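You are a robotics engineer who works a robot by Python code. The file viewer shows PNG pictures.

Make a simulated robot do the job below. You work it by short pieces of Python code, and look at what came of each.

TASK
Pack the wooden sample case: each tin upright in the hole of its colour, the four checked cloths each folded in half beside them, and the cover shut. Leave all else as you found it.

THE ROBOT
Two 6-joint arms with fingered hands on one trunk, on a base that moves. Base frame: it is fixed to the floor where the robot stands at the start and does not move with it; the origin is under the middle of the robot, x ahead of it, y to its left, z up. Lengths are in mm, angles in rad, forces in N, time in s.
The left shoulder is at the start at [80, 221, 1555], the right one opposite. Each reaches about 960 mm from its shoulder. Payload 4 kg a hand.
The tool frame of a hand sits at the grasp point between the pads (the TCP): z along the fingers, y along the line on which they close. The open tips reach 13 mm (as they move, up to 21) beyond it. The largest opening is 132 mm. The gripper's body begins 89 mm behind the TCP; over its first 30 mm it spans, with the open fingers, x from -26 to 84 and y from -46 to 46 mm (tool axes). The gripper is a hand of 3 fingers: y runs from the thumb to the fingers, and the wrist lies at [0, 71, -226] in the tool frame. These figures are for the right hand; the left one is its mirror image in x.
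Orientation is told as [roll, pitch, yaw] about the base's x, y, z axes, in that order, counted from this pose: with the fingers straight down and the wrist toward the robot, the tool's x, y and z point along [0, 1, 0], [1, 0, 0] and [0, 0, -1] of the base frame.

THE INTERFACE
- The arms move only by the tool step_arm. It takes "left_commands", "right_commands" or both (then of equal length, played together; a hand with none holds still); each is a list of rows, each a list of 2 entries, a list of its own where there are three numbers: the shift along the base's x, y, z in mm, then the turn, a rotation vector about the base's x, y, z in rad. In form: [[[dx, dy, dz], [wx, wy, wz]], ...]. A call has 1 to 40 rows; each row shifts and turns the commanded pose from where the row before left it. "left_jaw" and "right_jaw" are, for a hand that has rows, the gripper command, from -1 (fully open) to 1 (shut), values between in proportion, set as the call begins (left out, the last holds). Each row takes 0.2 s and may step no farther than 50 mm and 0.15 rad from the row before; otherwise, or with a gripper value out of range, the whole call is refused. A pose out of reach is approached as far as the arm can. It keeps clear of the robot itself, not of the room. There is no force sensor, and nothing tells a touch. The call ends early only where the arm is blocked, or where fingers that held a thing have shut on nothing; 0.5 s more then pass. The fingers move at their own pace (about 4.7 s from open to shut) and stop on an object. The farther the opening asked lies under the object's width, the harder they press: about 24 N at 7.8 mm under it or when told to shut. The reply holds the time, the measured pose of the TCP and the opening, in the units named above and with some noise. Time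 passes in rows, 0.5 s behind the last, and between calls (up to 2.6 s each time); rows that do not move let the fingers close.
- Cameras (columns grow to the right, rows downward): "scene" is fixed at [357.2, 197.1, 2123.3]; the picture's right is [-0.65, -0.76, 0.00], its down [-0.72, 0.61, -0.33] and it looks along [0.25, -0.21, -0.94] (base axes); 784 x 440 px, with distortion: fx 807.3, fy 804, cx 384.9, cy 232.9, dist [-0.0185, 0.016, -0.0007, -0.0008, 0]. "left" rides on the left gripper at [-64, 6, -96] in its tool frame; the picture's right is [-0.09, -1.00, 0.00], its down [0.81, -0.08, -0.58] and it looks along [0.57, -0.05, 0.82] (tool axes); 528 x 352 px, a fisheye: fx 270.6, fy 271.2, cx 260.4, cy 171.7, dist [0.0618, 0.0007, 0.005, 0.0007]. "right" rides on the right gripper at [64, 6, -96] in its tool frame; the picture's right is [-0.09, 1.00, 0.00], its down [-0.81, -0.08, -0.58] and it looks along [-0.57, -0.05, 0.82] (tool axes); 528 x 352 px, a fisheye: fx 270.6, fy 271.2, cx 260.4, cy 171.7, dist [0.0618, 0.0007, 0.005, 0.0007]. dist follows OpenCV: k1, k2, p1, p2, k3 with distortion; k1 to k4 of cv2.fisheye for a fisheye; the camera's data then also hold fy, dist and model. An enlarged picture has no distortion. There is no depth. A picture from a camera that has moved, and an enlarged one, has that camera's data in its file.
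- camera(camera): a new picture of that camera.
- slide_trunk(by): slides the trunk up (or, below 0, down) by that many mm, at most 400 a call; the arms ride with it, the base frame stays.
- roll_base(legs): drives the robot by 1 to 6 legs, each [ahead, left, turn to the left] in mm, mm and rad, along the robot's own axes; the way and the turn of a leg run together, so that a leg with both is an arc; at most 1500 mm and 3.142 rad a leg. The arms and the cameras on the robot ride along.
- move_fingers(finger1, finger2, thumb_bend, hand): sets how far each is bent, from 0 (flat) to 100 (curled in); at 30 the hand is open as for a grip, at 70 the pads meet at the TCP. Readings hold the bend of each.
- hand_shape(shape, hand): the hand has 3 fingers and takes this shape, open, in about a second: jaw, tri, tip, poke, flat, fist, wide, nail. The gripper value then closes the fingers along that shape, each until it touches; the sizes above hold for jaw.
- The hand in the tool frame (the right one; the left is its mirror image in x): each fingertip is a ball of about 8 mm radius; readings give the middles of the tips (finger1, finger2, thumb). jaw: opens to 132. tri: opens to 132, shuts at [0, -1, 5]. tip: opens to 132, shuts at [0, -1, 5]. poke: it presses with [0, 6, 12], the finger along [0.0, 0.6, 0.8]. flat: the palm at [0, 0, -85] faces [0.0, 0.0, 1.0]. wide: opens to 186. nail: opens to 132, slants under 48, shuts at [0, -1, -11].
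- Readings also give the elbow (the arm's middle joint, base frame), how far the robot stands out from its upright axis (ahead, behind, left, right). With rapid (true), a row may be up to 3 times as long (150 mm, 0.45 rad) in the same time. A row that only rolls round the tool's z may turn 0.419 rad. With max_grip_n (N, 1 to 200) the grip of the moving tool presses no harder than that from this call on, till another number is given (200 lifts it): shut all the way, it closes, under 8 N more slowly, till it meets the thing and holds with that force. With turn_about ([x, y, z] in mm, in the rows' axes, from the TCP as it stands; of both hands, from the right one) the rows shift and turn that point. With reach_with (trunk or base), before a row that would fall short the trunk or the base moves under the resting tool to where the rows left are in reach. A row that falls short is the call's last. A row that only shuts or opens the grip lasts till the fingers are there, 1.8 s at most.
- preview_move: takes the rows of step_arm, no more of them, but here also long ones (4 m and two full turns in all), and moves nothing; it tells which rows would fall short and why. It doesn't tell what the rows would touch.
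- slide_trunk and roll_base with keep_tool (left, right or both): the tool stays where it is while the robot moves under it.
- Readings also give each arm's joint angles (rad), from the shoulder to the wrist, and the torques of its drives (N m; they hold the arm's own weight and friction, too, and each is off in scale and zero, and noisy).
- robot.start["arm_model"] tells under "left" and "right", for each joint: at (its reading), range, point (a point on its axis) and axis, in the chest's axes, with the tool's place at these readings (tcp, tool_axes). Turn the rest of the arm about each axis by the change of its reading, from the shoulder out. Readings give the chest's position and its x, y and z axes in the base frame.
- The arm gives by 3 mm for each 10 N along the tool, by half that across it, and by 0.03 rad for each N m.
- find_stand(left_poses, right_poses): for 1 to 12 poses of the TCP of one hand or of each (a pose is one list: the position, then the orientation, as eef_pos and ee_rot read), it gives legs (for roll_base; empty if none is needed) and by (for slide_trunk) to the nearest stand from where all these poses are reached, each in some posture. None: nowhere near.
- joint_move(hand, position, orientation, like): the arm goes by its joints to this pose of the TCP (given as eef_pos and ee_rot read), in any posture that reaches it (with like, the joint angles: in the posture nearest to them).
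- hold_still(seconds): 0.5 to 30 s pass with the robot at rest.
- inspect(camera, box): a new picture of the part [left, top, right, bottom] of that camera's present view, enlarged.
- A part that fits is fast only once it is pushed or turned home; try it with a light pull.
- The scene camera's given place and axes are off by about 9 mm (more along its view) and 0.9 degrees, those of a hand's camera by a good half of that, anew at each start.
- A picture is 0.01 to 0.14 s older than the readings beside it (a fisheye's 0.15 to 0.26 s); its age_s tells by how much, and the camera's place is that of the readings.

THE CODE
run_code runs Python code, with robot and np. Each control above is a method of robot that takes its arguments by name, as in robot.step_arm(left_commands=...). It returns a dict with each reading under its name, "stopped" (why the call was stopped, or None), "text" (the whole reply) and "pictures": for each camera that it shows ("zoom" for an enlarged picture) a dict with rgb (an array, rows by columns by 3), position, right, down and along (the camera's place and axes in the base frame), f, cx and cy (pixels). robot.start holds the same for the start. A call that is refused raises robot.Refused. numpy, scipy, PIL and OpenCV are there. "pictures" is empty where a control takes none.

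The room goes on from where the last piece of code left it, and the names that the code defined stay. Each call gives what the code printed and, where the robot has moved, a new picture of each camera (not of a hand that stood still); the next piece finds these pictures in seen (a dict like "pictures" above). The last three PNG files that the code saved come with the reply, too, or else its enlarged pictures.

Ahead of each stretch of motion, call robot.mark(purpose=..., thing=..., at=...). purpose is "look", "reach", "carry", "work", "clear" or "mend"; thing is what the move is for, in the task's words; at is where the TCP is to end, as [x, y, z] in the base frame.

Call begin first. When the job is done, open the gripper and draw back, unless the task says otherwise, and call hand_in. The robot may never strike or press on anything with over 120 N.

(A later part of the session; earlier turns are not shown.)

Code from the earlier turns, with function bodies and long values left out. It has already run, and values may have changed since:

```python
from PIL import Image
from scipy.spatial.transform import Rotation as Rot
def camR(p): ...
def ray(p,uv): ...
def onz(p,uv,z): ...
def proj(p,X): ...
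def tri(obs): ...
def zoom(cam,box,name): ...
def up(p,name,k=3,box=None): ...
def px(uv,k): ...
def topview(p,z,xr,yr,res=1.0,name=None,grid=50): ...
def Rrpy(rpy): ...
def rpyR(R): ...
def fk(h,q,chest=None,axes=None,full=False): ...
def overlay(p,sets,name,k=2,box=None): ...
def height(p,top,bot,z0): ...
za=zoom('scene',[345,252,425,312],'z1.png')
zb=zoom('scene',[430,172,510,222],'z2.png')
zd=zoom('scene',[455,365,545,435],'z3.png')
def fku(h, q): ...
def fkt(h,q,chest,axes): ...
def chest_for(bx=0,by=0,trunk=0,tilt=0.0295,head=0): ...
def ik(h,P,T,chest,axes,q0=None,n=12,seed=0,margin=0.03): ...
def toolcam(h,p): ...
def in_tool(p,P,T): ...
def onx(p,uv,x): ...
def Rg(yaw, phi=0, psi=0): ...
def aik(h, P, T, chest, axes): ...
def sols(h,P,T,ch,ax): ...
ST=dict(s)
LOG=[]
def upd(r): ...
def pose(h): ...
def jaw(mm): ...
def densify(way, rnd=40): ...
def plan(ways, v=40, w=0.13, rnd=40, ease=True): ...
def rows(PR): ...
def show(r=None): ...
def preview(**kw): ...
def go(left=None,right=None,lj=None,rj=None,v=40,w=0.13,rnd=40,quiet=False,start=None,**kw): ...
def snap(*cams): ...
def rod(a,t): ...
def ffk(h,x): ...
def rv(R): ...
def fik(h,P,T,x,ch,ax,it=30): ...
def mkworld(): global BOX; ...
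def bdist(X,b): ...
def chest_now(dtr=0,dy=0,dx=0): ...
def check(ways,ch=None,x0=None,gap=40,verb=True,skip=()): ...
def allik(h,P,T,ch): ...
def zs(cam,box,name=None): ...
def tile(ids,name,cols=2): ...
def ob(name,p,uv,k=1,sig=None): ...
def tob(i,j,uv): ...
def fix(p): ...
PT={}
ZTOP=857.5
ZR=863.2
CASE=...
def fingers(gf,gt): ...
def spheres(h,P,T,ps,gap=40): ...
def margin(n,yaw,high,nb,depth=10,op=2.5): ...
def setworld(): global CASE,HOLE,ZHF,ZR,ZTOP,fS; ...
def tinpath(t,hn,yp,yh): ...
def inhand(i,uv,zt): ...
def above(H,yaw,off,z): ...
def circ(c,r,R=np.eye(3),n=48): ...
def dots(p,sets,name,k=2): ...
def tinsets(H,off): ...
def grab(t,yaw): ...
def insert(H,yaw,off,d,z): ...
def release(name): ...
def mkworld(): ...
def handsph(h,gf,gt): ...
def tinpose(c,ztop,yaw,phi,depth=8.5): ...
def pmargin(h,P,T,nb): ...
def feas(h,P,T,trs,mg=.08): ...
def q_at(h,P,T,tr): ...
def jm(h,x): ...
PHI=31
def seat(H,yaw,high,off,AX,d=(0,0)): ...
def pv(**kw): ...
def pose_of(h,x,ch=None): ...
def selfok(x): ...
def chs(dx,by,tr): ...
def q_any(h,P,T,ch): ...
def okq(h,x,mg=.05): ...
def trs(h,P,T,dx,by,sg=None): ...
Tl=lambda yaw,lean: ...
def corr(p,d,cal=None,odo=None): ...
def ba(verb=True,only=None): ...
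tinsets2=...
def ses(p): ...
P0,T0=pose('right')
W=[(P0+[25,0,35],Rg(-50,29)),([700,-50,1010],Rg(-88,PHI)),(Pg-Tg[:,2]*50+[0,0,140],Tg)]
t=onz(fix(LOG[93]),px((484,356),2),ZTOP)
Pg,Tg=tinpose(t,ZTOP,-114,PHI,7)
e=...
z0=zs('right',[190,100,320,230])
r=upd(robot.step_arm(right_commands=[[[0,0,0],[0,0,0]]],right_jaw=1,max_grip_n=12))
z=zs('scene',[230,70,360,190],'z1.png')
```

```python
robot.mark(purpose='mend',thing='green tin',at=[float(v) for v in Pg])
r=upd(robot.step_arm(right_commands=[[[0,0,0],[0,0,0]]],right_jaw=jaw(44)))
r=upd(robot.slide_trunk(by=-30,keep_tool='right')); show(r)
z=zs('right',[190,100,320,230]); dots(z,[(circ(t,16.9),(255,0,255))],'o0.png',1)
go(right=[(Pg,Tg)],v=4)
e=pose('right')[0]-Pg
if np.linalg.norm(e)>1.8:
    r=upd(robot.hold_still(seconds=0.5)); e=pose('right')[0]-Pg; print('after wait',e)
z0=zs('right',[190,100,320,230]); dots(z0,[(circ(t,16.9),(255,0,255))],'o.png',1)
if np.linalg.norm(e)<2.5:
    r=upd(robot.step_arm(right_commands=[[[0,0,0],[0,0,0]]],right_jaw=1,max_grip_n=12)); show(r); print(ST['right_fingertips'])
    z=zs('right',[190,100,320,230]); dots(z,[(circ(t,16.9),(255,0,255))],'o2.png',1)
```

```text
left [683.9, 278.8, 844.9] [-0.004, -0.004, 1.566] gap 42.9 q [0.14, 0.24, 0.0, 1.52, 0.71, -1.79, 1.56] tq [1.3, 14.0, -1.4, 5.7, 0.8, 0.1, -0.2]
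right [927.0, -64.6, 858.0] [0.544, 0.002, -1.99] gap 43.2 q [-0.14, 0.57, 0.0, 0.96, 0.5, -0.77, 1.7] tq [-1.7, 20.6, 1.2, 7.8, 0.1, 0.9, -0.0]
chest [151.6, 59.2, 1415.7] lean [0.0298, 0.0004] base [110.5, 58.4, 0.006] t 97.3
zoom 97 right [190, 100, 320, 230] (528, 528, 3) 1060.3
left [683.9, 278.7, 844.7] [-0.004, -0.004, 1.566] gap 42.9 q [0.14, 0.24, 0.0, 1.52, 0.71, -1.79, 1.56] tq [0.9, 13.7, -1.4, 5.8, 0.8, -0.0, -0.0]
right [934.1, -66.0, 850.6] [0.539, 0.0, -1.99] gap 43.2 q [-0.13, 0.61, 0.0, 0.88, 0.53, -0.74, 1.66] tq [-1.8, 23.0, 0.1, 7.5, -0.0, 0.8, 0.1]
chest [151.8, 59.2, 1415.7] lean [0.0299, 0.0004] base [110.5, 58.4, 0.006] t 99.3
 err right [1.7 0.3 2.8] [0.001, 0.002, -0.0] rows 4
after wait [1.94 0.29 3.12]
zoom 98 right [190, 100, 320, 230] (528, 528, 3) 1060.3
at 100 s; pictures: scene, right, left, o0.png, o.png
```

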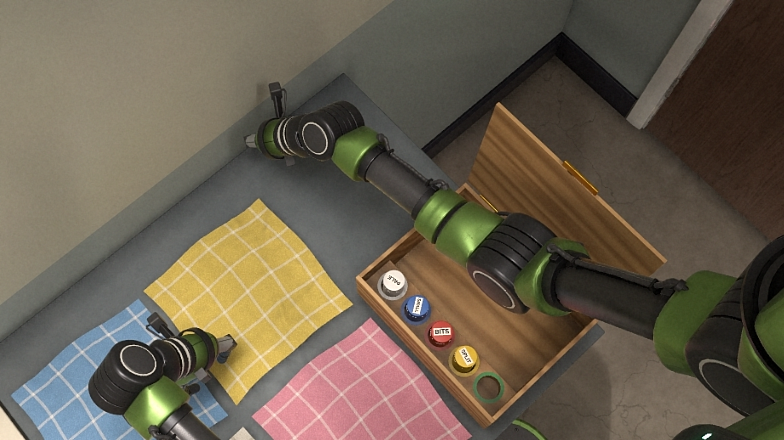

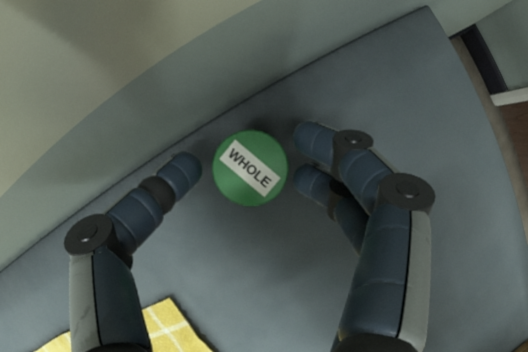

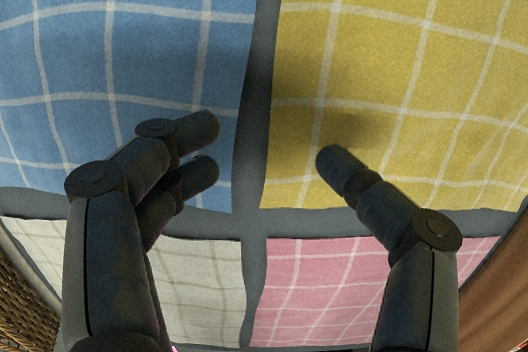

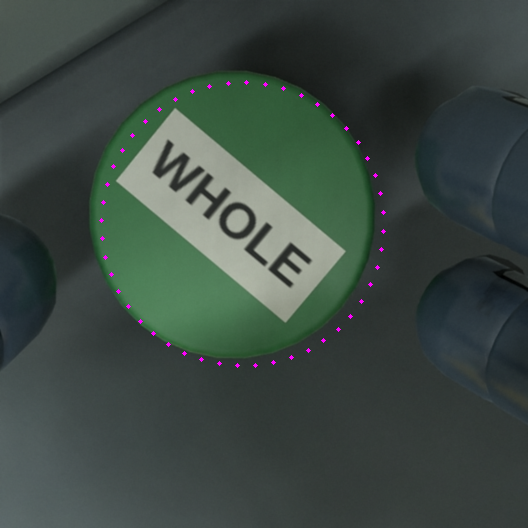

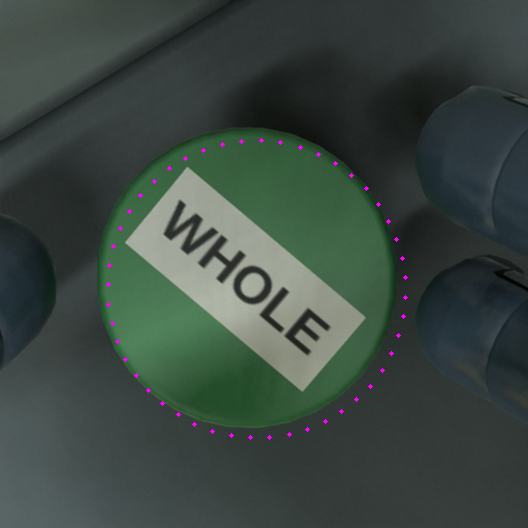

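```python
t=onz(fix(LOG[98]),(245,279),ZTOP); Pg,Tg=tinpose(t,ZTOP,-114,PHI,7); print(t,Pg)
robot.mark(purpose='reach',thing='green tin',at=[float(v) for v in Pg])
go(right=[(Pg,Tg)],v=2)
z0=zs('right',[190,100,320,230]); dots(z0,[(circ(t,16.9),(255,0,255))],'o.png',1)
r=upd(robot.step_arm(right_commands=[[[0,0,0],[0,0,0]]],right_jaw=1,max_grip_n=12)); show(r); print(ST['right_fingertips'])
z=zs('right',[190,100,320,230]); dots(z,[(circ(t,16.9),(255,0,255))],'o2.png',1)
```

```text
[935.98 -67.26 857.1 ] [934.07 -65.86 847.78]
left [683.9, 278.7, 844.7] [-0.004, -0.004, 1.566] gap 42.9 q [0.14, 0.24, 0.0, 1.52, 0.71, -1.79, 1.56] tq [1.5, 14.2, -1.4, 5.6, 0.9, 0.0, -0.1]
right [934.0, -65.6, 847.8] [0.543, -0.002, -1.988] gap 43.2 q [-0.13, 0.61, 0.0, 0.87, 0.53, -0.72, 1.65] tq [-2.6, 21.8, -0.6, 8.5, -0.0, 1.0, -0.1]
chest [151.7, 59.2, 1415.7] lean [0.0298, 0.0004] base [110.5, 58.4, 0.006] t 100.8
 err right [-0.1  0.3  0. ] [-0.003, -0.001, 0.002] rows 3
zoom 99 right [190, 100, 320, 230] (528, 528, 3) 1060.3
left [683.9, 278.7, 844.7] [-0.004, -0.004, 1.566] gap 42.9 q [0.14, 0.24, 0.0, 1.52, 0.71, -1.79, 1.56] tq [1.1, 14.0, -1.6, 5.4, 0.9, -0.0, -0.1]
right [934.2, -65.9, 847.4] [0.543, -0.002, -1.988] gap 26.5 q [-0.13, 0.61, 0.0, 0.86, 0.53, -0.72, 1.65] tq [-2.6, 21.8, 0.3, 7.5, -0.1, 1.0, -0.1]
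chest [151.8, 59.2, 1415.7] lean [0.0299, 0.0004] base [110.5, 58.4, 0.006] t 102.3
[[12.4, 20.3, 4.6], [-11.5, 21.4, 5.4], [-0.2, -21.3, 4.3]]
zoom 100 right [190, 100, 320, 230] (528, 528, 3) 1060.3
at 102 s; pictures: scene, right, o.png, o2.png
```

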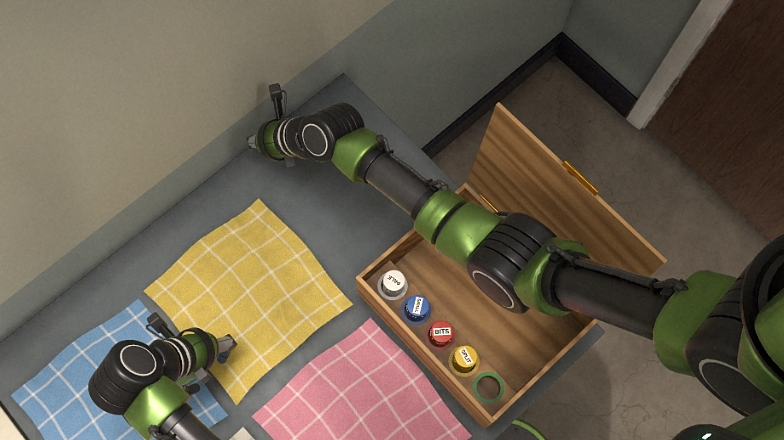

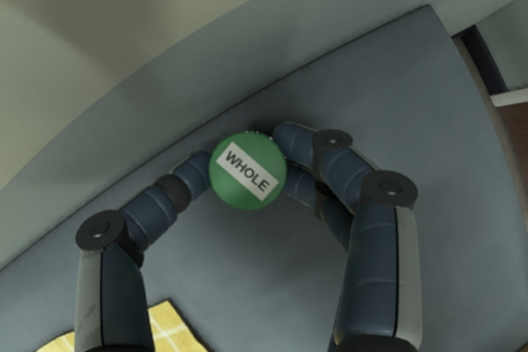

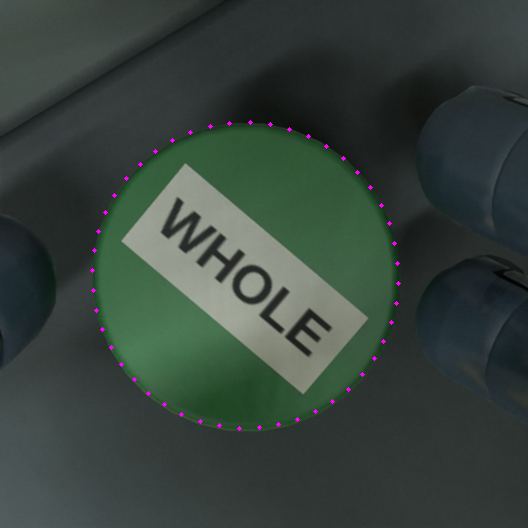

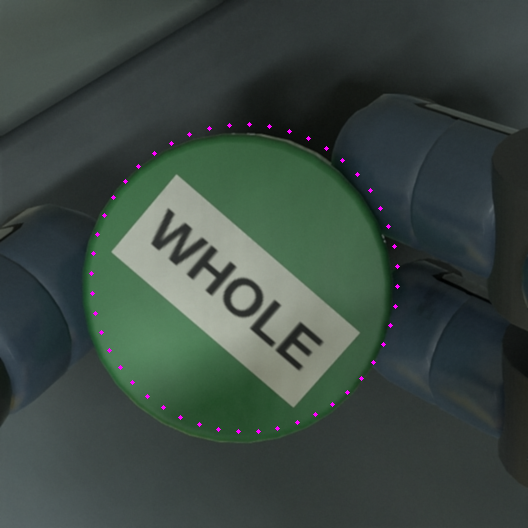

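```python
p=LOG[100]; top=onz(fix(p),(236,289),ZTOP); off=p['T'].T@(top-p['P']); AXt=p['T'].T@np.array([0,0,-1.]); print(off,AXt.round(3))
G=PT['hg']
for yaw in (-60,-56,-52,-48,-44):
    print(yaw,[round(float(pmargin('right',*seat(G,yaw,hi,off,AXt),'y')),1) for hi in (4,8,12,15)],[round(float(pmargin('right',*seat(G,yaw,hi,off,AXt),'')),1) for hi in (4,8,12,15)],[q_any('right',*seat(G,yaw,hi,off,AXt),chest_now(170))[[0,1,4]] for hi in (8,66)])
P0,T0=pose('right')
W=[(P0+[-20,0,18],T0),([790,-60,868],Rg(-100,PHI))]
check({'right':[pose('right')]+W},gap=28)
robot.mark(purpose='carry',thing='green tin',at=[float(v) for v in seat(G,-52,8,off,AXt)[0]])
go(right=W,quiet=True)
r=upd(robot.slide_trunk(by=170)); show(r)
W=[(np.array([520,-30,990]),Rg(-68,PHI)),seat(G,-56,68,off,AXt),seat(G,-52,30,off,AXt)]
check({'right':[pose('right')]+W+[seat(G,-52,8,off,AXt)]},gap=28)
print(pv(right=W+[seat(G,-52,8,off,AXt)]))
```

```text
[ 6.03 -0.35 -7.69] [-0.52 -0.    0.86]
-60 [-5.1, -2.8, -0.5, 1.3] [-5.1, -2.8, -0.5, 1.3] [array([-0.01, -0.68, -1.24]), array([-0.01, -0.75, -1.33])]
-56 [-3.5, -1.4, 0.7, 2.3] [-3.5, -1.4, 0.7, 2.3] [array([ 0.03, -0.66, -1.33]), array([ 0.03, -0.73, -1.42])]
-52 [-3.7, -1.1, 2.1, 3.6] [-3.7, -1.1, 2.1, 3.6] [array([ 0.06, -0.64, -1.41]), array([ 0.07, -0.71, -1.51])]
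-48 [-5.1, -2.0, 1.0, 3.3] [-5.1, -2.0, 1.0, 3.3] [array([ 0.09, -0.62, -1.49]), array([ 0.09, -0.68, -1.58])]
-44 [-6.3, -2.7, 0.0, 2.5] [-6.3, -2.7, 0.0, 2.5] [array([ 0.1 , -0.59, -1.55]), array([ 0.1 , -0.66, -1.65])]
right n 5 ikerr 0.1 margin(j,row) (0.91, 5, 5) step 0.21 end [-0.12, 0.17, 1.58, 0.6, -1.1, 1.56] {'lid': (36, 4, 5), 'table': (26, 19, 0), 'room': (19, 16, 0)}
left [684.9, 278.7, 1015.2] [-0.004, -0.003, 1.566] gap 42.9 q [0.15, 0.22, 0.0, 1.54, 0.71, -1.79, 1.56] tq [0.3, 13.6, -1.3, 6.0, 0.9, -0.1, -0.1]
right [789.6, -60.3, 1037.7] [0.548, 0.003, -1.751] gap 26.4 q [-0.12, 0.15, 0.0, 1.6, 0.6, -1.09, 1.56] tq [-1.7, 14.9, 0.2, 8.8, 0.1, 0.7, 0.1]
chest [156.0, 59.2, 1586.0] lean [0.0294, 0.0003] base [110.5, 58.4, 0.006] t 107.4
right n 13 ikerr 0.0 margin(j,row) (0.45, 2, 11) step 0.15 end [0.06, -0.63, 1.8, 0.85, -1.41, 0.38] {'wallN': (-1, 53, 13), 'wallL': (1, 52, 13)}
every row is in reach
at 107 s; pictures: scene, right, left
```

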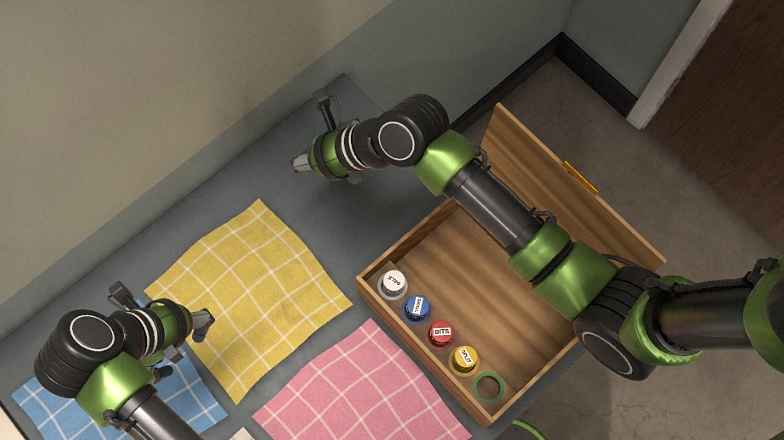

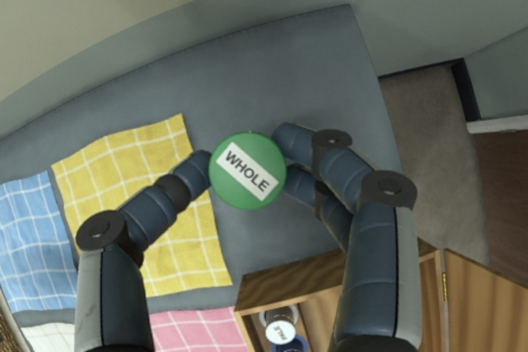

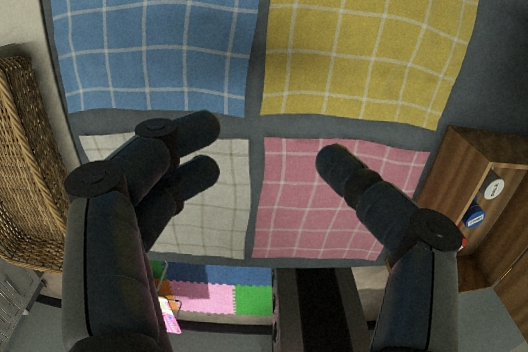

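```python
go(right=W,rnd=25)
r=upd(robot.hold_still(seconds=0.5)); print(pose('right')[0]-W[-1][0])
z=zs('right',[130,50,360,280]); dots(z,tinsets2(G,off,AXt)+[(circ(PT['sy'],16.9),(255,0,255)),(circ(PT['hy'],24.5),(255,0,255))],'o.png')
z=zs('scene',[455,352,525,412]); dots(z,tinsets2(G,off,AXt),'o2.png')
```

```text
left [686.1, 278.5, 1017.1] [-0.011, -0.005, 1.566] gap 42.9 q [0.14, 0.23, 0.0, 1.54, 0.71, -1.79, 1.55] tq [0.8, 14.3, -1.5, 5.8, 0.8, -0.1, -0.1]
right [379.1, -41.2, 917.0] [0.543, -0.003, -0.906] gap 26.7 q [0.06, -0.66, 0.0, 1.89, 0.85, -1.45, 0.43] tq [-2.5, -0.9, -0.5, 6.9, 0.4, 0.1, -0.0]
chest [154.1, 59.0, 1586.0] lean [0.0282, 0.0002] base [110.5, 58.4, 0.006] t 111.3
 err right [ 0.5 -0.1  0.3] [-0.001, -0.001, 0.002] rows 13
[ 0.38 -0.18  0.2 ]
zoom 101 right [130, 50, 360, 280] (528, 528, 3) 551.8
zoom 102 scene [455, 352, 525, 412] (443, 784, 3) 5920.3
at 112 s; pictures: scene, right, o.png, o2.png
```

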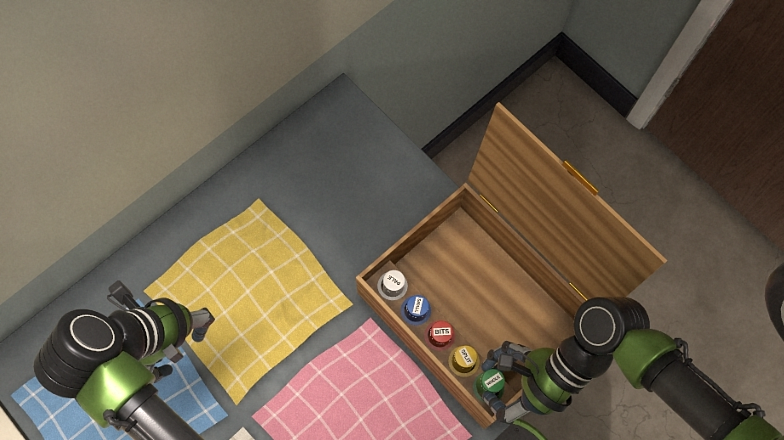

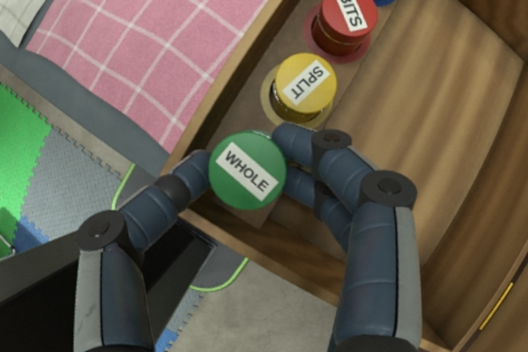

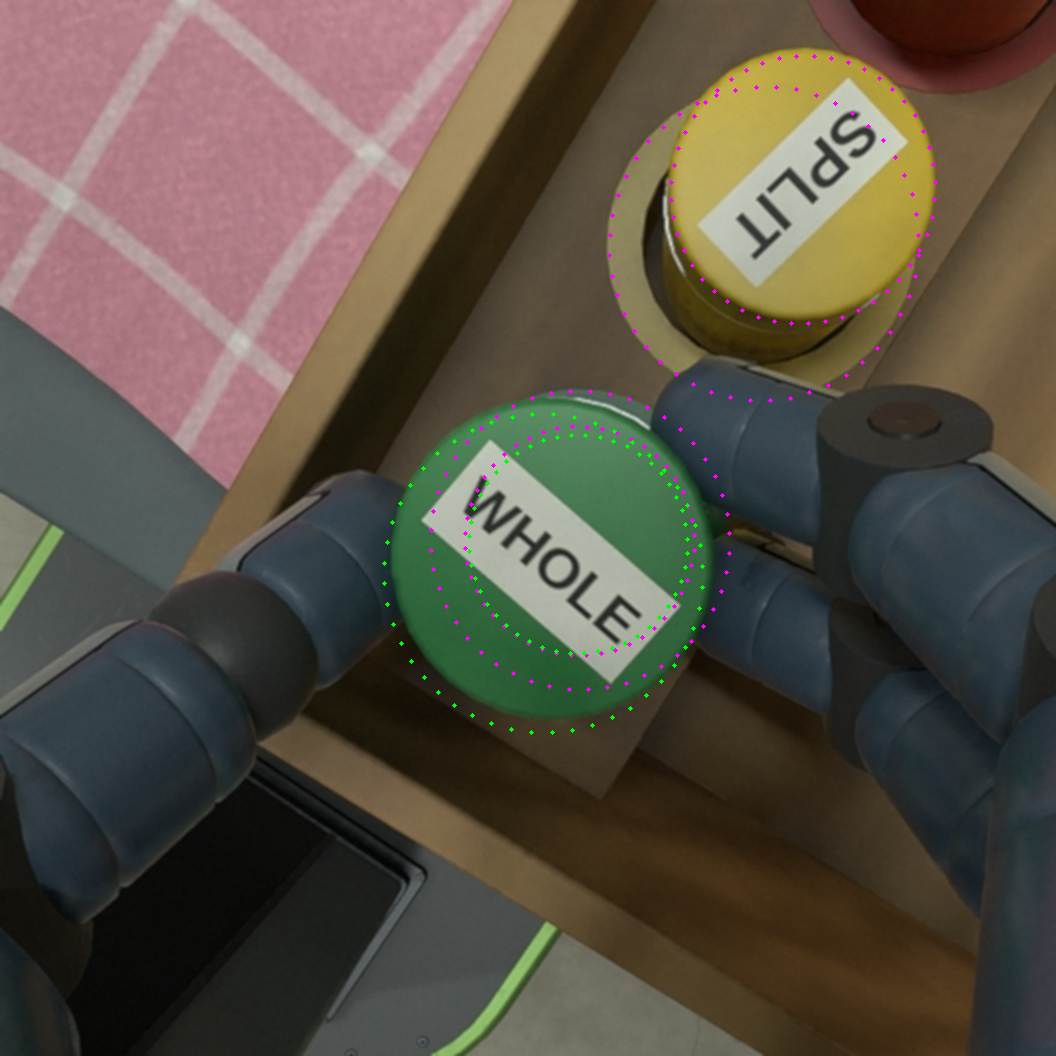

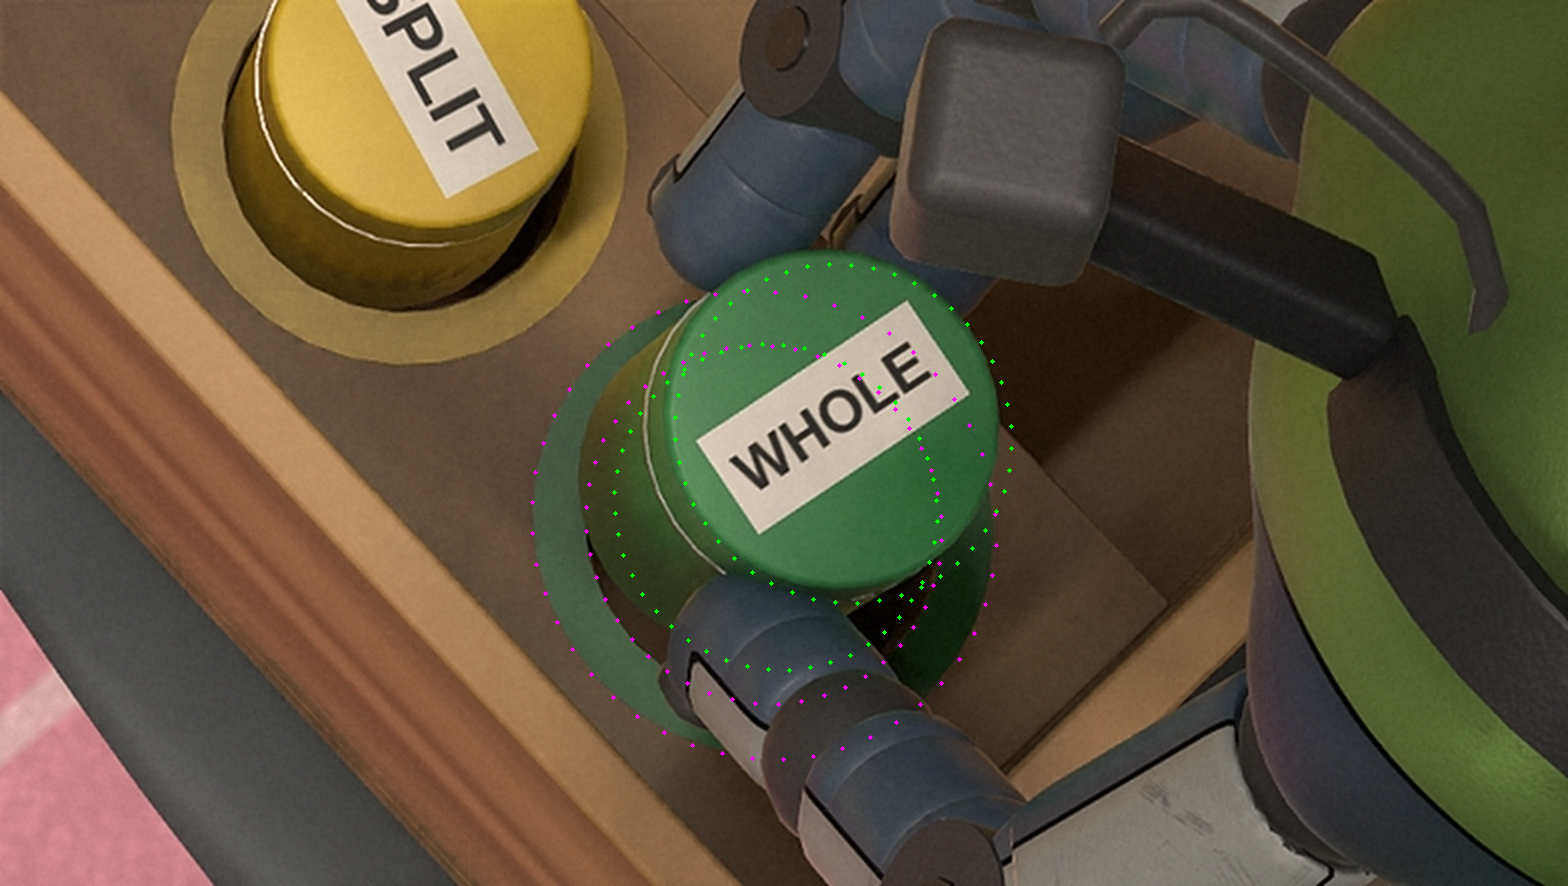

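```python
P,T=pose('right'); f=fix(LOG[102]); ztop=(P+T@off)[2]
top=onz(f,px((833,418),2),ztop); bot=onz(f,px((739,480),2),ztop-54); Hs=onz(f,px((763,523),2),ZR)
fh=fix(LOG[101]); E=top-onz(fh,px((551,558),2),ztop); print(top,bot,Hs,G,E)
off=T.T@(top-E-P); AXt=T.T@((bot-top)/np.linalg.norm(bot-top)); print(off,AXt.round(3)); He=Hs-E
for yaw in (-56,-53,-50,-47): print(yaw,[round(float(pmargin('right',*seat(G,yaw,hi,off,AXt),'y')),1) for hi in (4,8,10,12,15)])
Pw,Tw=seat(He,-52,24,off,AXt); print(Pw-P)
go(right=[(Pw,Tw)],v=4)
z=zs('scene',[455,352,525,412]); s_=tinsets2(G,off,AXt); dots(z,s_[:2]+[(a+E,c) for a,c in s_[2:]],'o2.png')
```

```text
[381.46 -40.47 926.6 ] [384.16 -39.29 872.6 ] [379.43 -40.12 862.55] [379.33 -40.1  862.57] [-0.25 -0.46 -0.  ]
[ 7.51  0.69 -6.8 ] [-0.47  0.01  0.88]
-56 [-3.1, -0.9, 0.3, 1.2, 2.9]
-53 [-4.2, -0.9, 0.4, 1.8, 3.8]
-50 [-5.0, -1.9, -0.6, 1.0, 3.3]
-47 [-5.7, -2.8, -1.3, 0.3, 2.5]
[-2.52  0.15 -6.02]
left [685.3, 278.2, 1016.9] [-0.011, -0.003, 1.566] gap 42.9 q [0.14, 0.23, 0.0, 1.54, 0.71, -1.79, 1.56] tq [0.6, 13.6, -1.8, 5.8, 0.8, 0.0, -0.1]
right [376.1, -41.4, 910.9] [0.489, 0.007, -0.906] gap 26.7 q [0.02, -0.64, 0.0, 1.88, 0.83, -1.45, 0.5] tq [-3.1, -1.4, -0.2, 6.5, 0.4, 0.3, 0.2]
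chest [154.0, 58.9, 1586.0] lean [0.028, 0.0002] base [110.5, 58.4, 0.006] t 112.9
 err right [-0.4 -0.3  0. ] [-0.002, -0.003, 0.002] rows 3
zoom 103 scene [455, 352, 525, 412] (443, 784, 3) 5920.3
at 113 s; pictures: scene, right, o2.png
```

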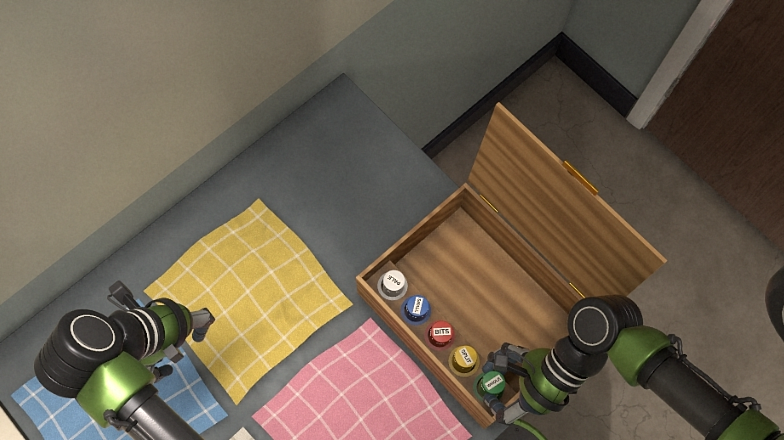

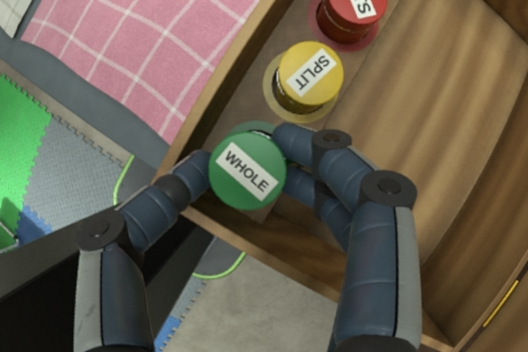

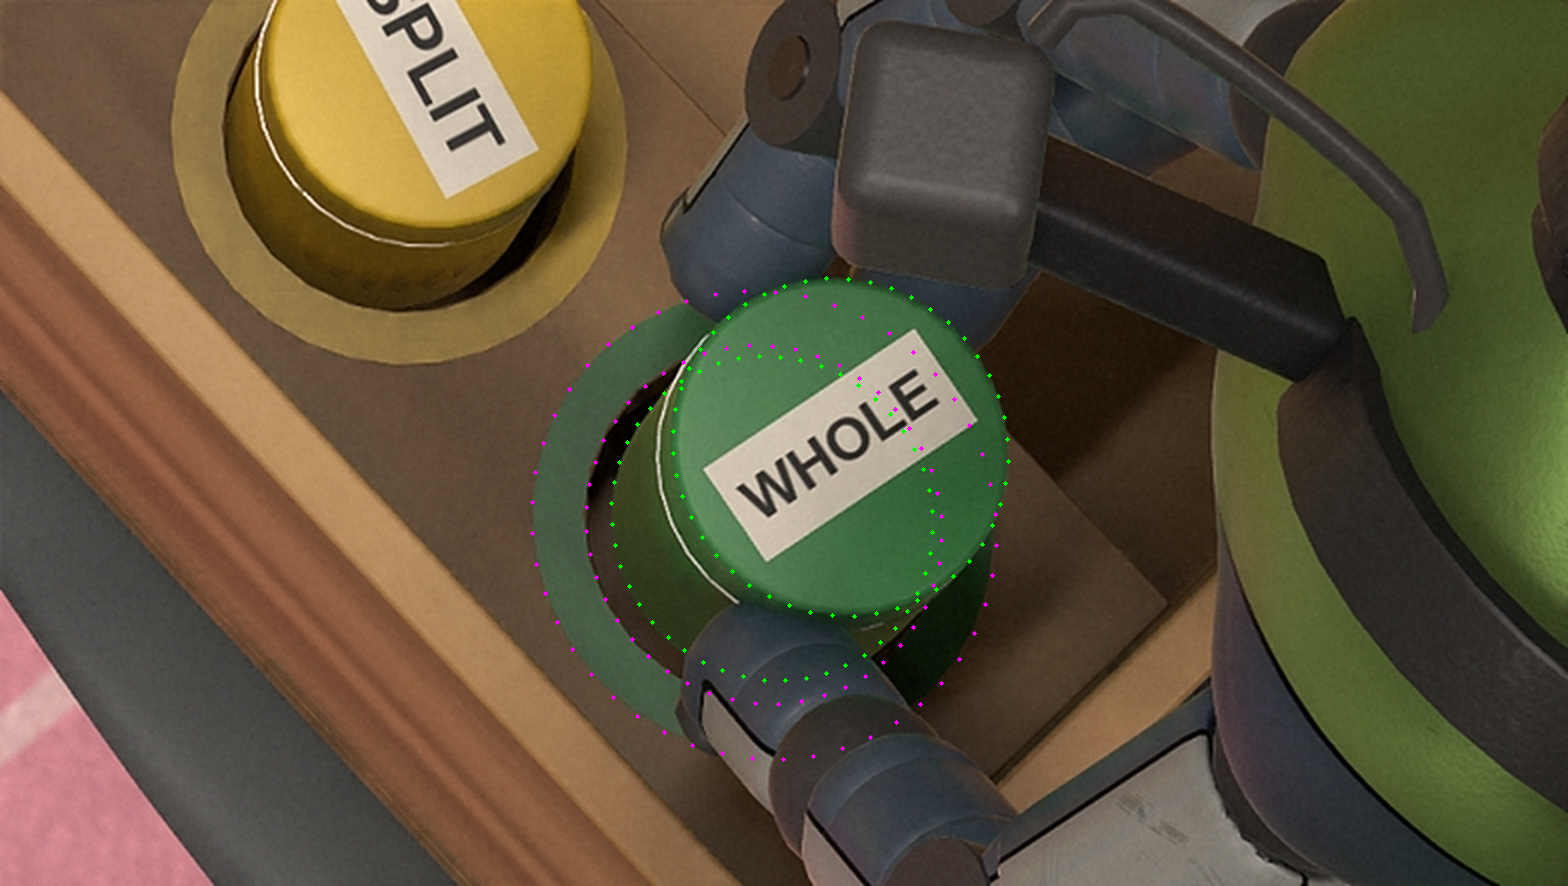

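```python
Pw,Tw=seat(He,-53,9,off,AXt)
go(right=[(Pw+[0.3,0.3,0],Tw)],v=6)
assert abs(pose('right')[0][2]-Pw[2])<2
z=zs('scene',[455,352,525,412],'z1.png')
P0,T0=pose('right'); robot.mark(purpose='clear',thing='green tin',at=[float(P0[0]),float(P0[1]),float(P0[2]+40)])
r=upd(robot.move_fingers(finger1=58,finger2=57,hand='right')); print(ST['right_fingertips'],ST['right_finger_gap'])
go(right=[(P0+[0,0,42],T0)],v=15); z=zs('right',[130,50,360,280],'z2.png'); z2=zs('scene',[370,262,520,412],'z3.png')
```

```text
left [685.4, 278.7, 1015.7] [-0.011, -0.003, 1.566] gap 42.9 q [0.15, 0.23, 0.0, 1.53, 0.71, -1.78, 1.55] tq [1.2, 14.0, -1.5, 4.8, 0.8, -0.0, -0.2]
right [377.2, -40.8, 895.8] [0.484, 0.014, -0.925] gap 26.7 q [0.01, -0.62, 0.0, 1.82, 0.84, -1.42, 0.5] tq [-3.2, -1.2, -0.2, 6.4, 0.6, 0.2, 0.0]
chest [154.0, 59.0, 1586.0] lean [0.0281, 0.0002] base [110.5, 58.4, 0.006] t 114.0
 err right [ 0.4 -0.  -0.1] [0.0, 0.005, 0.0] rows 4
zoom 104 scene [455, 352, 525, 412] (443, 784, 3) 5920.3
[[11.8, 28.7, 4.9], [-12.1, 30.9, 4.8], [-0.2, -21.3, 4.3]] 37.4
left [685.5, 278.7, 1015.9] [-0.011, -0.005, 1.566] gap 42.9 q [0.15, 0.23, 0.0, 1.53, 0.71, -1.78, 1.55] tq [1.1, 13.4, -1.6, 5.7, 0.9, -0.0, -0.0]
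right [376.4, -40.4, 937.8] [0.484, 0.014, -0.925] gap 38.2 q [0.0, -0.67, 0.0, 1.98, 0.83, -1.48, 0.58] tq [-2.5, -2.1, 0.7, 7.3, 0.5, 0.3, -0.0]
chest [154.0, 59.0, 1586.0] lean [0.0281, 0.0002] base [110.5, 58.4, 0.006] t 116.4
 err right [-0.8  0.4  0. ] [0.0, 0.0, 0.0] rows 4
zoom 105 right [130, 50, 360, 280] (528, 528, 3) 551.8
zoom 106 scene [370, 262, 520, 412] (443, 784, 3) 2370.8
at 116 s; pictures: scene, right, z1.png, z2.png, z3.png
```

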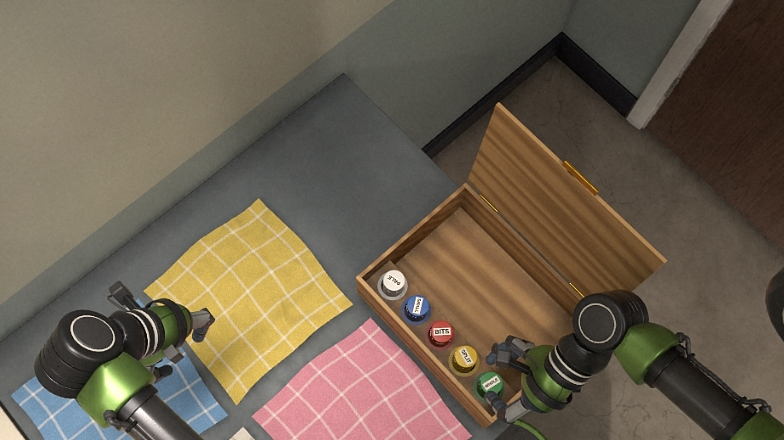

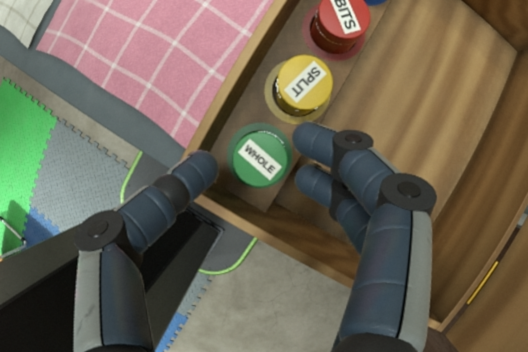

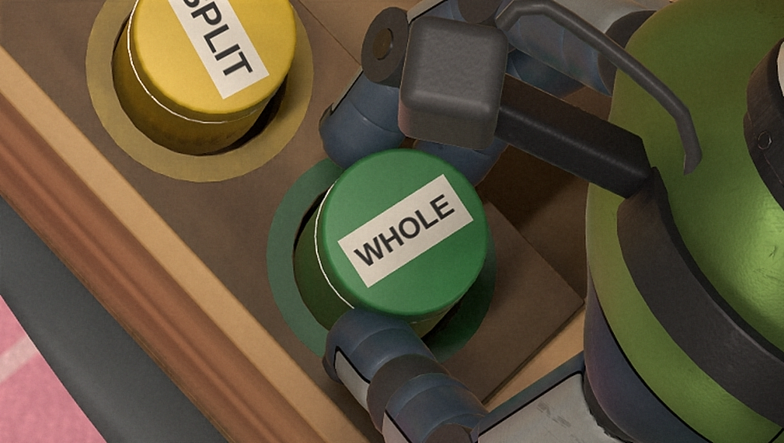

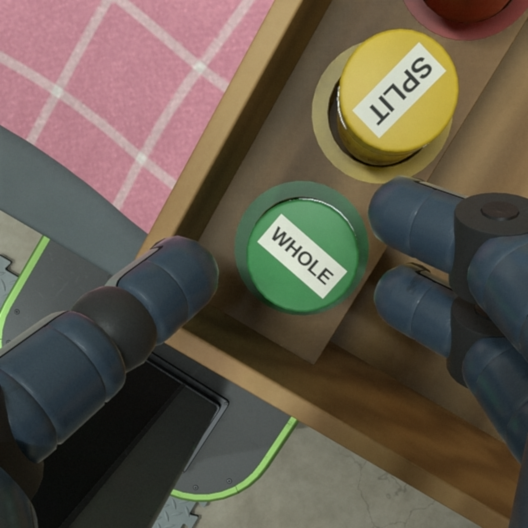

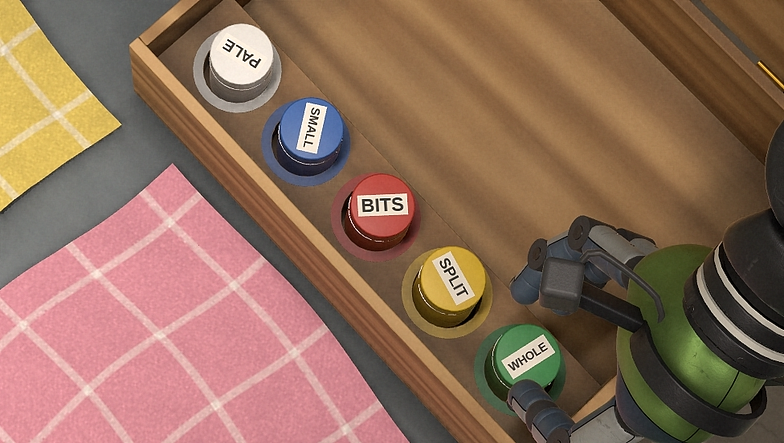

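```python
sc,lp=snap('scene','left'); ZC=805.
a=topview(fix(sc),ZC,(300,920),(-20,580),0.6,None); b=topview(fix(lp),ZC,(300,920),(-20,580),0.6,None)
Image.fromarray(a).save('t1.png'); Image.fromarray(b).save('t2.png')
print('green top',tri([(fix(LOG[105]),(302,255)),(fix(LOG[106]),(528,356))]))
```

```text
pic 107 scene
pic 108 left
green top (array([381.67, -41.27, 898.88]), [0.2, 0.2])
at 116 s; pictures: t1.png, t2.png
```

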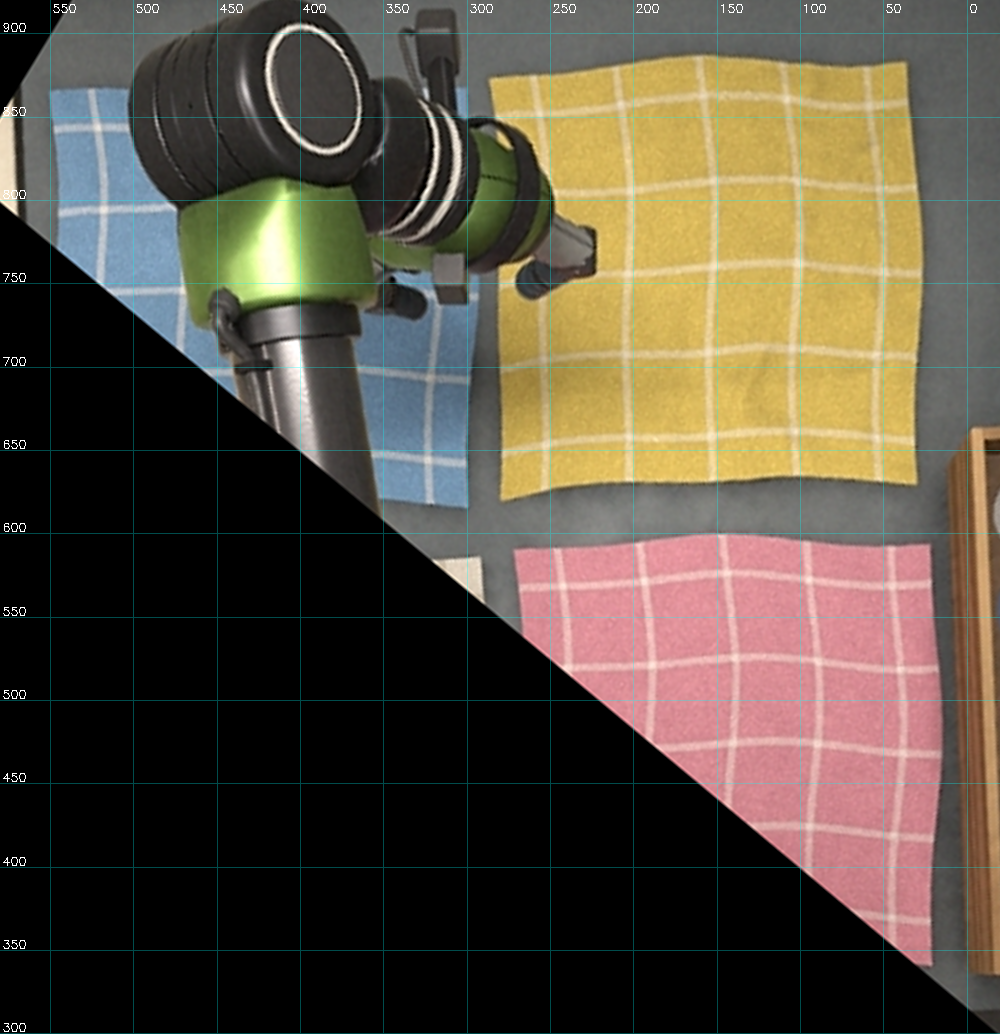

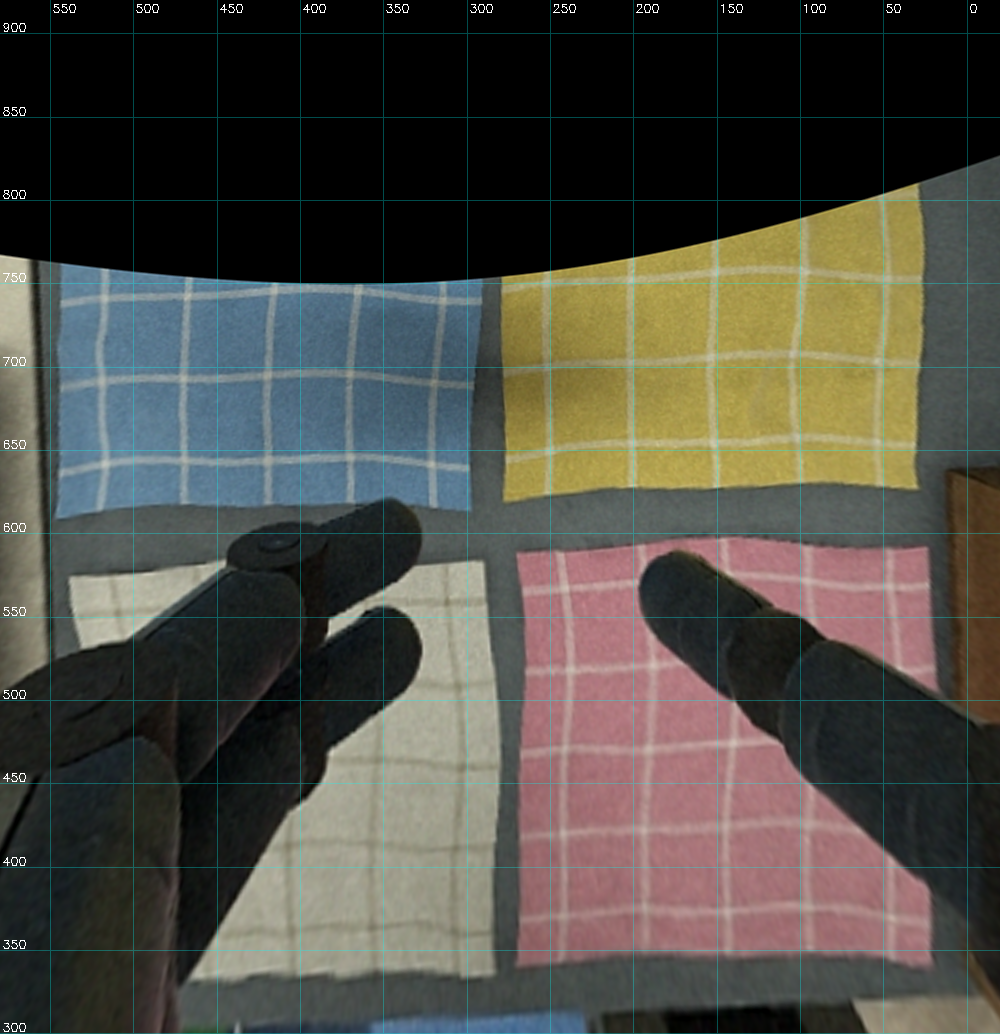

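```python
_mk2=mkworld
def cuv(u,v,z):
    a=CASE['ang']; return np.array([*(np.array(CASE['c'])+np.array([[np.cos(a),-np.sin(a)],[np.sin(a),np.cos(a)]])@[u,v-CASE['hy']]),z])
def touv(P):
    a=CASE['ang']; q=np.array([[np.cos(a),np.sin(a)],[-np.sin(a),np.cos(a)]])@(np.array(P)[:2]-CASE['c']); return np.array([q[0],q[1]+CASE['hy'],P[2]])
print('rack edge',touv(onz(fix(za),(428,62),ZR)),touv(onz(fix(zd),(492,177),ZR)),'holes',touv(PT['hw']),touv(PT['hg']),CASE)
print('floor',height(fix(zb),(306,309),(349,143),PT['kFRi'][2])[1], tri([(fix(LOG[75]),(45,203)),(fix(LOG[3]),(0,0))])[0] if 0 else '')
def mkworld():
    _mk2(); Rc=Rot.from_euler('z',CASE['ang']).as_matrix(); W=2*CASE['hy']
    BOX['rack']=(cuv(0,(163+W)/2,833),np.array([CASE['hx'],(W-163)/2,29.5]),Rc)
    v=touv(PT['hr'])[1]; BOX['tins']=(cuv(0,v,870),np.array([128,18,27.]),Rc)
mkworld()
CA=np.degrees(CASE['ang'])
def Tc(yaw,lean,ang=None):  # hand's top leaning toward +v of a frame turned by ang
    a=CA if ang is None else ang
    return Rot.from_euler('z',np.radians(a)).as_matrix()@Rot.from_euler('x',-np.radians(lean)).as_matrix()@Rg(yaw)
def pair(v,z,lean,hd,yr=-90,u=0): return (cuv(u+hd,v,z),Tc(90,lean)),(cuv(u-hd,v,z),Tc(yr,lean))
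def both(L): return [a for a,b in L],[b for a,b in L]
PL=np.array([570,144,818.]);PR=np.array([379,144.5,818.]); hd=np.linalg.norm(PL-PR)/2
up_=np.array([0,0,1.])
A=[((PL+up_*60+[30,30,0],Rg(90)),(np.array([378,60,945.]),Rg(-75,12))),((PL+up_*25,Rg(90)),(PR+up_*25,Rg(-90))),((PL,Rg(90)),(PR,Rg(-90)))]
l,r_=both(A); x=check({'left':[pose('left')]+l,'right':[pose('right')]+r_},gap=44); print(pv(left=l,right=r_))
B=[((PL,Rg(90)),(PR,Rg(-90))),((PL+up_*130,Tc(90,4,0)),(PR+up_*130,Tc(-90,4,0))),pair(290,1020,14,hd),pair(100,1025,22,hd),pair(24,965,26,hd),pair(22,932,26,hd),pair(45,902,20,hd),pair(104,840,2,hd)]
l,r_=both(B); x2=check({'left':l,'right':r_},gap=6,x0=x)
Cc=[pair(104,840,2,hd),pair(110,852,2,hd),pair(128,872,0,hd),pair(135,930,5,hd)]
l,r_=both(Cc); check({'left':l,'right':r_},gap=24,x0=x2)
l,r_=both(A+B[1:]); 
def pvw(l,r_):
    R={h:rows((np.array([pose(h)[0]]+[w[0] for w in x]),Rot.from_matrix([pose(h)[1]]+[w[1] for w in x]))) for h,x in(('left',l),('right',r_))}
    t=robot.preview_move(left_commands=R['left'],right_commands=R['right'])['text']; return ' | '.join(a[:220] for a in t.split('\n') if 'fingertips' not in a)
print(pvw(l,r_))
```

```text
rack edge [144.69 166.01 862.55] [-145.14  166.23  862.55] holes [110.09 191.73 862.66] [-110.49  191.62  862.57] {'c': array([ 492.99, -114.44]), 'ang': np.float64(0.04143527089566178), 'hx': np.float64(145.68949848237864), 'hy': np.float64(112.6433403134562), 'H': np.float64(96.91644048132173), 'lean': np.float64(0.09599310885968812)}
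floor [ 642.77 -221.14  813.17] 
left n 10 ikerr 0.0 margin(j,row) (0.26, 5, 1) step 0.09 end [-0.19, 0.04, 1.17, 0.76, -1.16, 1.45] {'table': (2, 18, 10)}
right n 10 ikerr 0.1 margin(j,row) (0.48, 2, 1) step 0.27 end [-0.97, -0.15, 1.35, 0.59, -0.67, 2.17] {'wallN': (30, 48, 0), 'wallL': (26, 19, 4), 'table': (2, 18, 10), 'tins': (24, 19, 1)}
arm-arm 68 at row 10
every row is in reach
left n 19 ikerr 0.1 margin(j,row) (0.54, 5, 5) step 0.19 end [-0.72, 0.46, 0.63, 0.82, -0.7, 1.78] {'wallF': (26, 39, 18), 'wallR': (23, 52, 16), 'lid': (9, 58, 15), 'table': (2, 18, 0), 'rack': (10, 34, 19), 'tins': (10, 38, 19)}
right n 19 ikerr 0.0 margin(j,row) (0.28, 3, 11) step 0.16 end [0.16, -0.44, 1.65, 0.67, -1.38, 1.18] {'wallN': (26, 39, 18), 'wallR': (23, 27, 16), 'lid': (12, 29, 15), 'table': (2, 18, 0), 'rack': (8, 56, 19), 'tins': (6, 58, 19)}
arm-arm 61 at row 4
left n 4 ikerr 0.1 margin(j,row) (0.75, 3, 1) step 0.22 end [-0.66, 0.22, 1.26, 0.68, -1.01, 2.03] {'wallF': (26, 39, 0), 'table': (23, 18, 0), 'rack': (5, 28, 1), 'tins': (-2, 30, 2)}
right n 4 ikerr 0.0 margin(j,row) (0.57, 3, 4) step 0.14 end [-0.08, -0.54, 1.99, 0.61, -1.43, 1.53] {'wallN': (26, 39, 0), 'lid': (16, 11, 0), 'table': (23, 48, 0), 'rack': (4, 56, 0), 'tins': (-4, 58, 1)}
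arm-arm 68 at row 1
left hand would fall short: row 10 (row 10: the arm is stretched; short by 18.0 mm and 0.07 rad; the last pose is in reach with the trunk moved by -100.0 mm; with reach_with the robot looks for a place from which the row
at 116 s; pictures: scene
```

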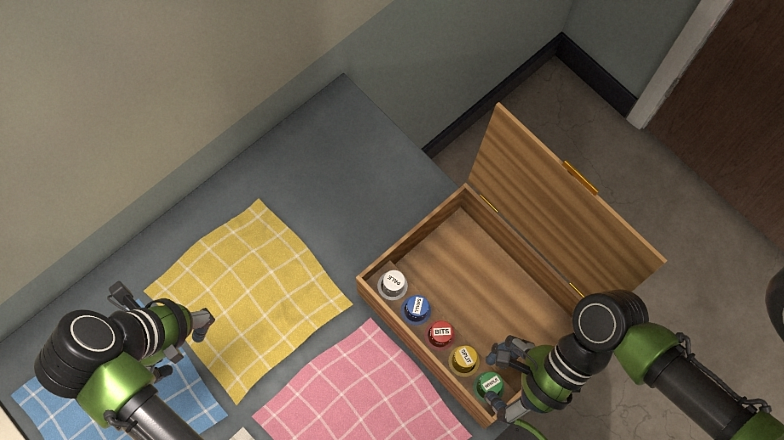

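```python
_check=check
def check(ways,ch=None,**k):
    res=_check(ways,ch=ch,**k); ch=ch or chest_now(); C=np.array(ch[1]).T
    for h,w in ways.items():
        sh=C@np.array([80,221 if h=='left' else -221,0])+ch[0]; d=max(np.linalg.norm(p-sh) for p,_ in w)
        if d>885: print('   REACH',h,round(d))
    return res
ch=chest_now(-58); x={h:q_any(h,*B[0][i],ch) for i,h in enumerate(('left','right'))}
l,r_=both(B); check({'left':l,'right':r_},gap=6,x0=x,ch=ch)
A=[((PL+up_*150+[50,60,0],Rg(90)),(np.array([378,55,950.]),Rg(-73,13))),((PL+up_*80,Rg(90)),(PR+up_*80,Rg(-90)))]
l,r_=both(A); check({'left':[pose('left')]+l,'right':[pose('right')]+r_},gap=44)
robot.mark(purpose='reach',thing='pink cloth',at=[float(v) for v in PR])
go(left=l,right=r_,lj=44,rj=44,quiet=True)
r=upd(robot.slide_trunk(by=-58)); r=upd(robot.hold_still(seconds=0.5)); show(r)
lp,rp,sc=snap('left','right','scene')
dots(lp,[(np.array([[570,144,805],[379,144.5,805],[576,144.5,805]]),(0,255,0))],'l.png'); dots(rp,[(np.array([[379,144.5,805],[374,144,805]]),(0,255,0))],'r.png')
```

```text
left n 19 ikerr 0.0 margin(j,row) (0.43, 5, 5) step 0.15 end [-0.72, 0.34, 1.01, 0.65, -0.89, 2.02] {'wallF': (26, 39, 18), 'wallR': (23, 52, 16), 'lid': (9, 58, 15), 'table': (2, 18, 0), 'rack': (10, 34, 19), 'tins': (10, 38, 19)}
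right n 19 ikerr 0.1 margin(j,row) (0.13, 3, 11) step 0.17 end [0.16, -0.5, 1.87, 0.65, -1.51, 1.28] {'wallN': (26, 39, 18), 'wallR': (23, 27, 16), 'lid': (12, 29, 15), 'table': (2, 18, 0), 'rack': (8, 56, 19), 'tins': (6, 58, 19)}
arm-arm 46 at row 4
left n 8 ikerr 0.0 margin(j,row) (0.24, 5, 1) step 0.08 end [-0.19, -0.05, 1.51, 0.7, -1.35, 1.63] {}
right n 8 ikerr 0.1 margin(j,row) (0.48, 2, 1) step 0.34 end [-0.98, -0.24, 1.68, 0.46, -0.87, 2.35] {'wallN': (30, 48, 0), 'wallL': (27, 48, 0), 'tins': (25, 19, 1)}
arm-arm 68 at row 8
left [570.2, 144.8, 838.9] [0.007, 0.003, 1.573] gap 42.9 q [-0.18, -0.04, 0.0, 1.5, 0.7, -1.35, 1.62] tq [1.0, 9.0, -1.4, 5.2, 0.9, -0.0, -0.1]
right [379.2, 144.9, 840.1] [0.007, 0.003, -1.567] gap 45.5 q [-0.98, -0.24, 0.0, 1.67, 0.46, -0.87, 2.34] tq [-3.2, 7.9, 0.0, 7.0, 0.0, 0.7, 0.2]
chest [152.5, 59.0, 1528.8] lean [0.0281, 0.0002] base [110.5, 58.4, 0.006] t 121.0
pic 109 left
pic 110 right
pic 111 scene
at 121 s; pictures: scene, right, left, l.png, r.png
```

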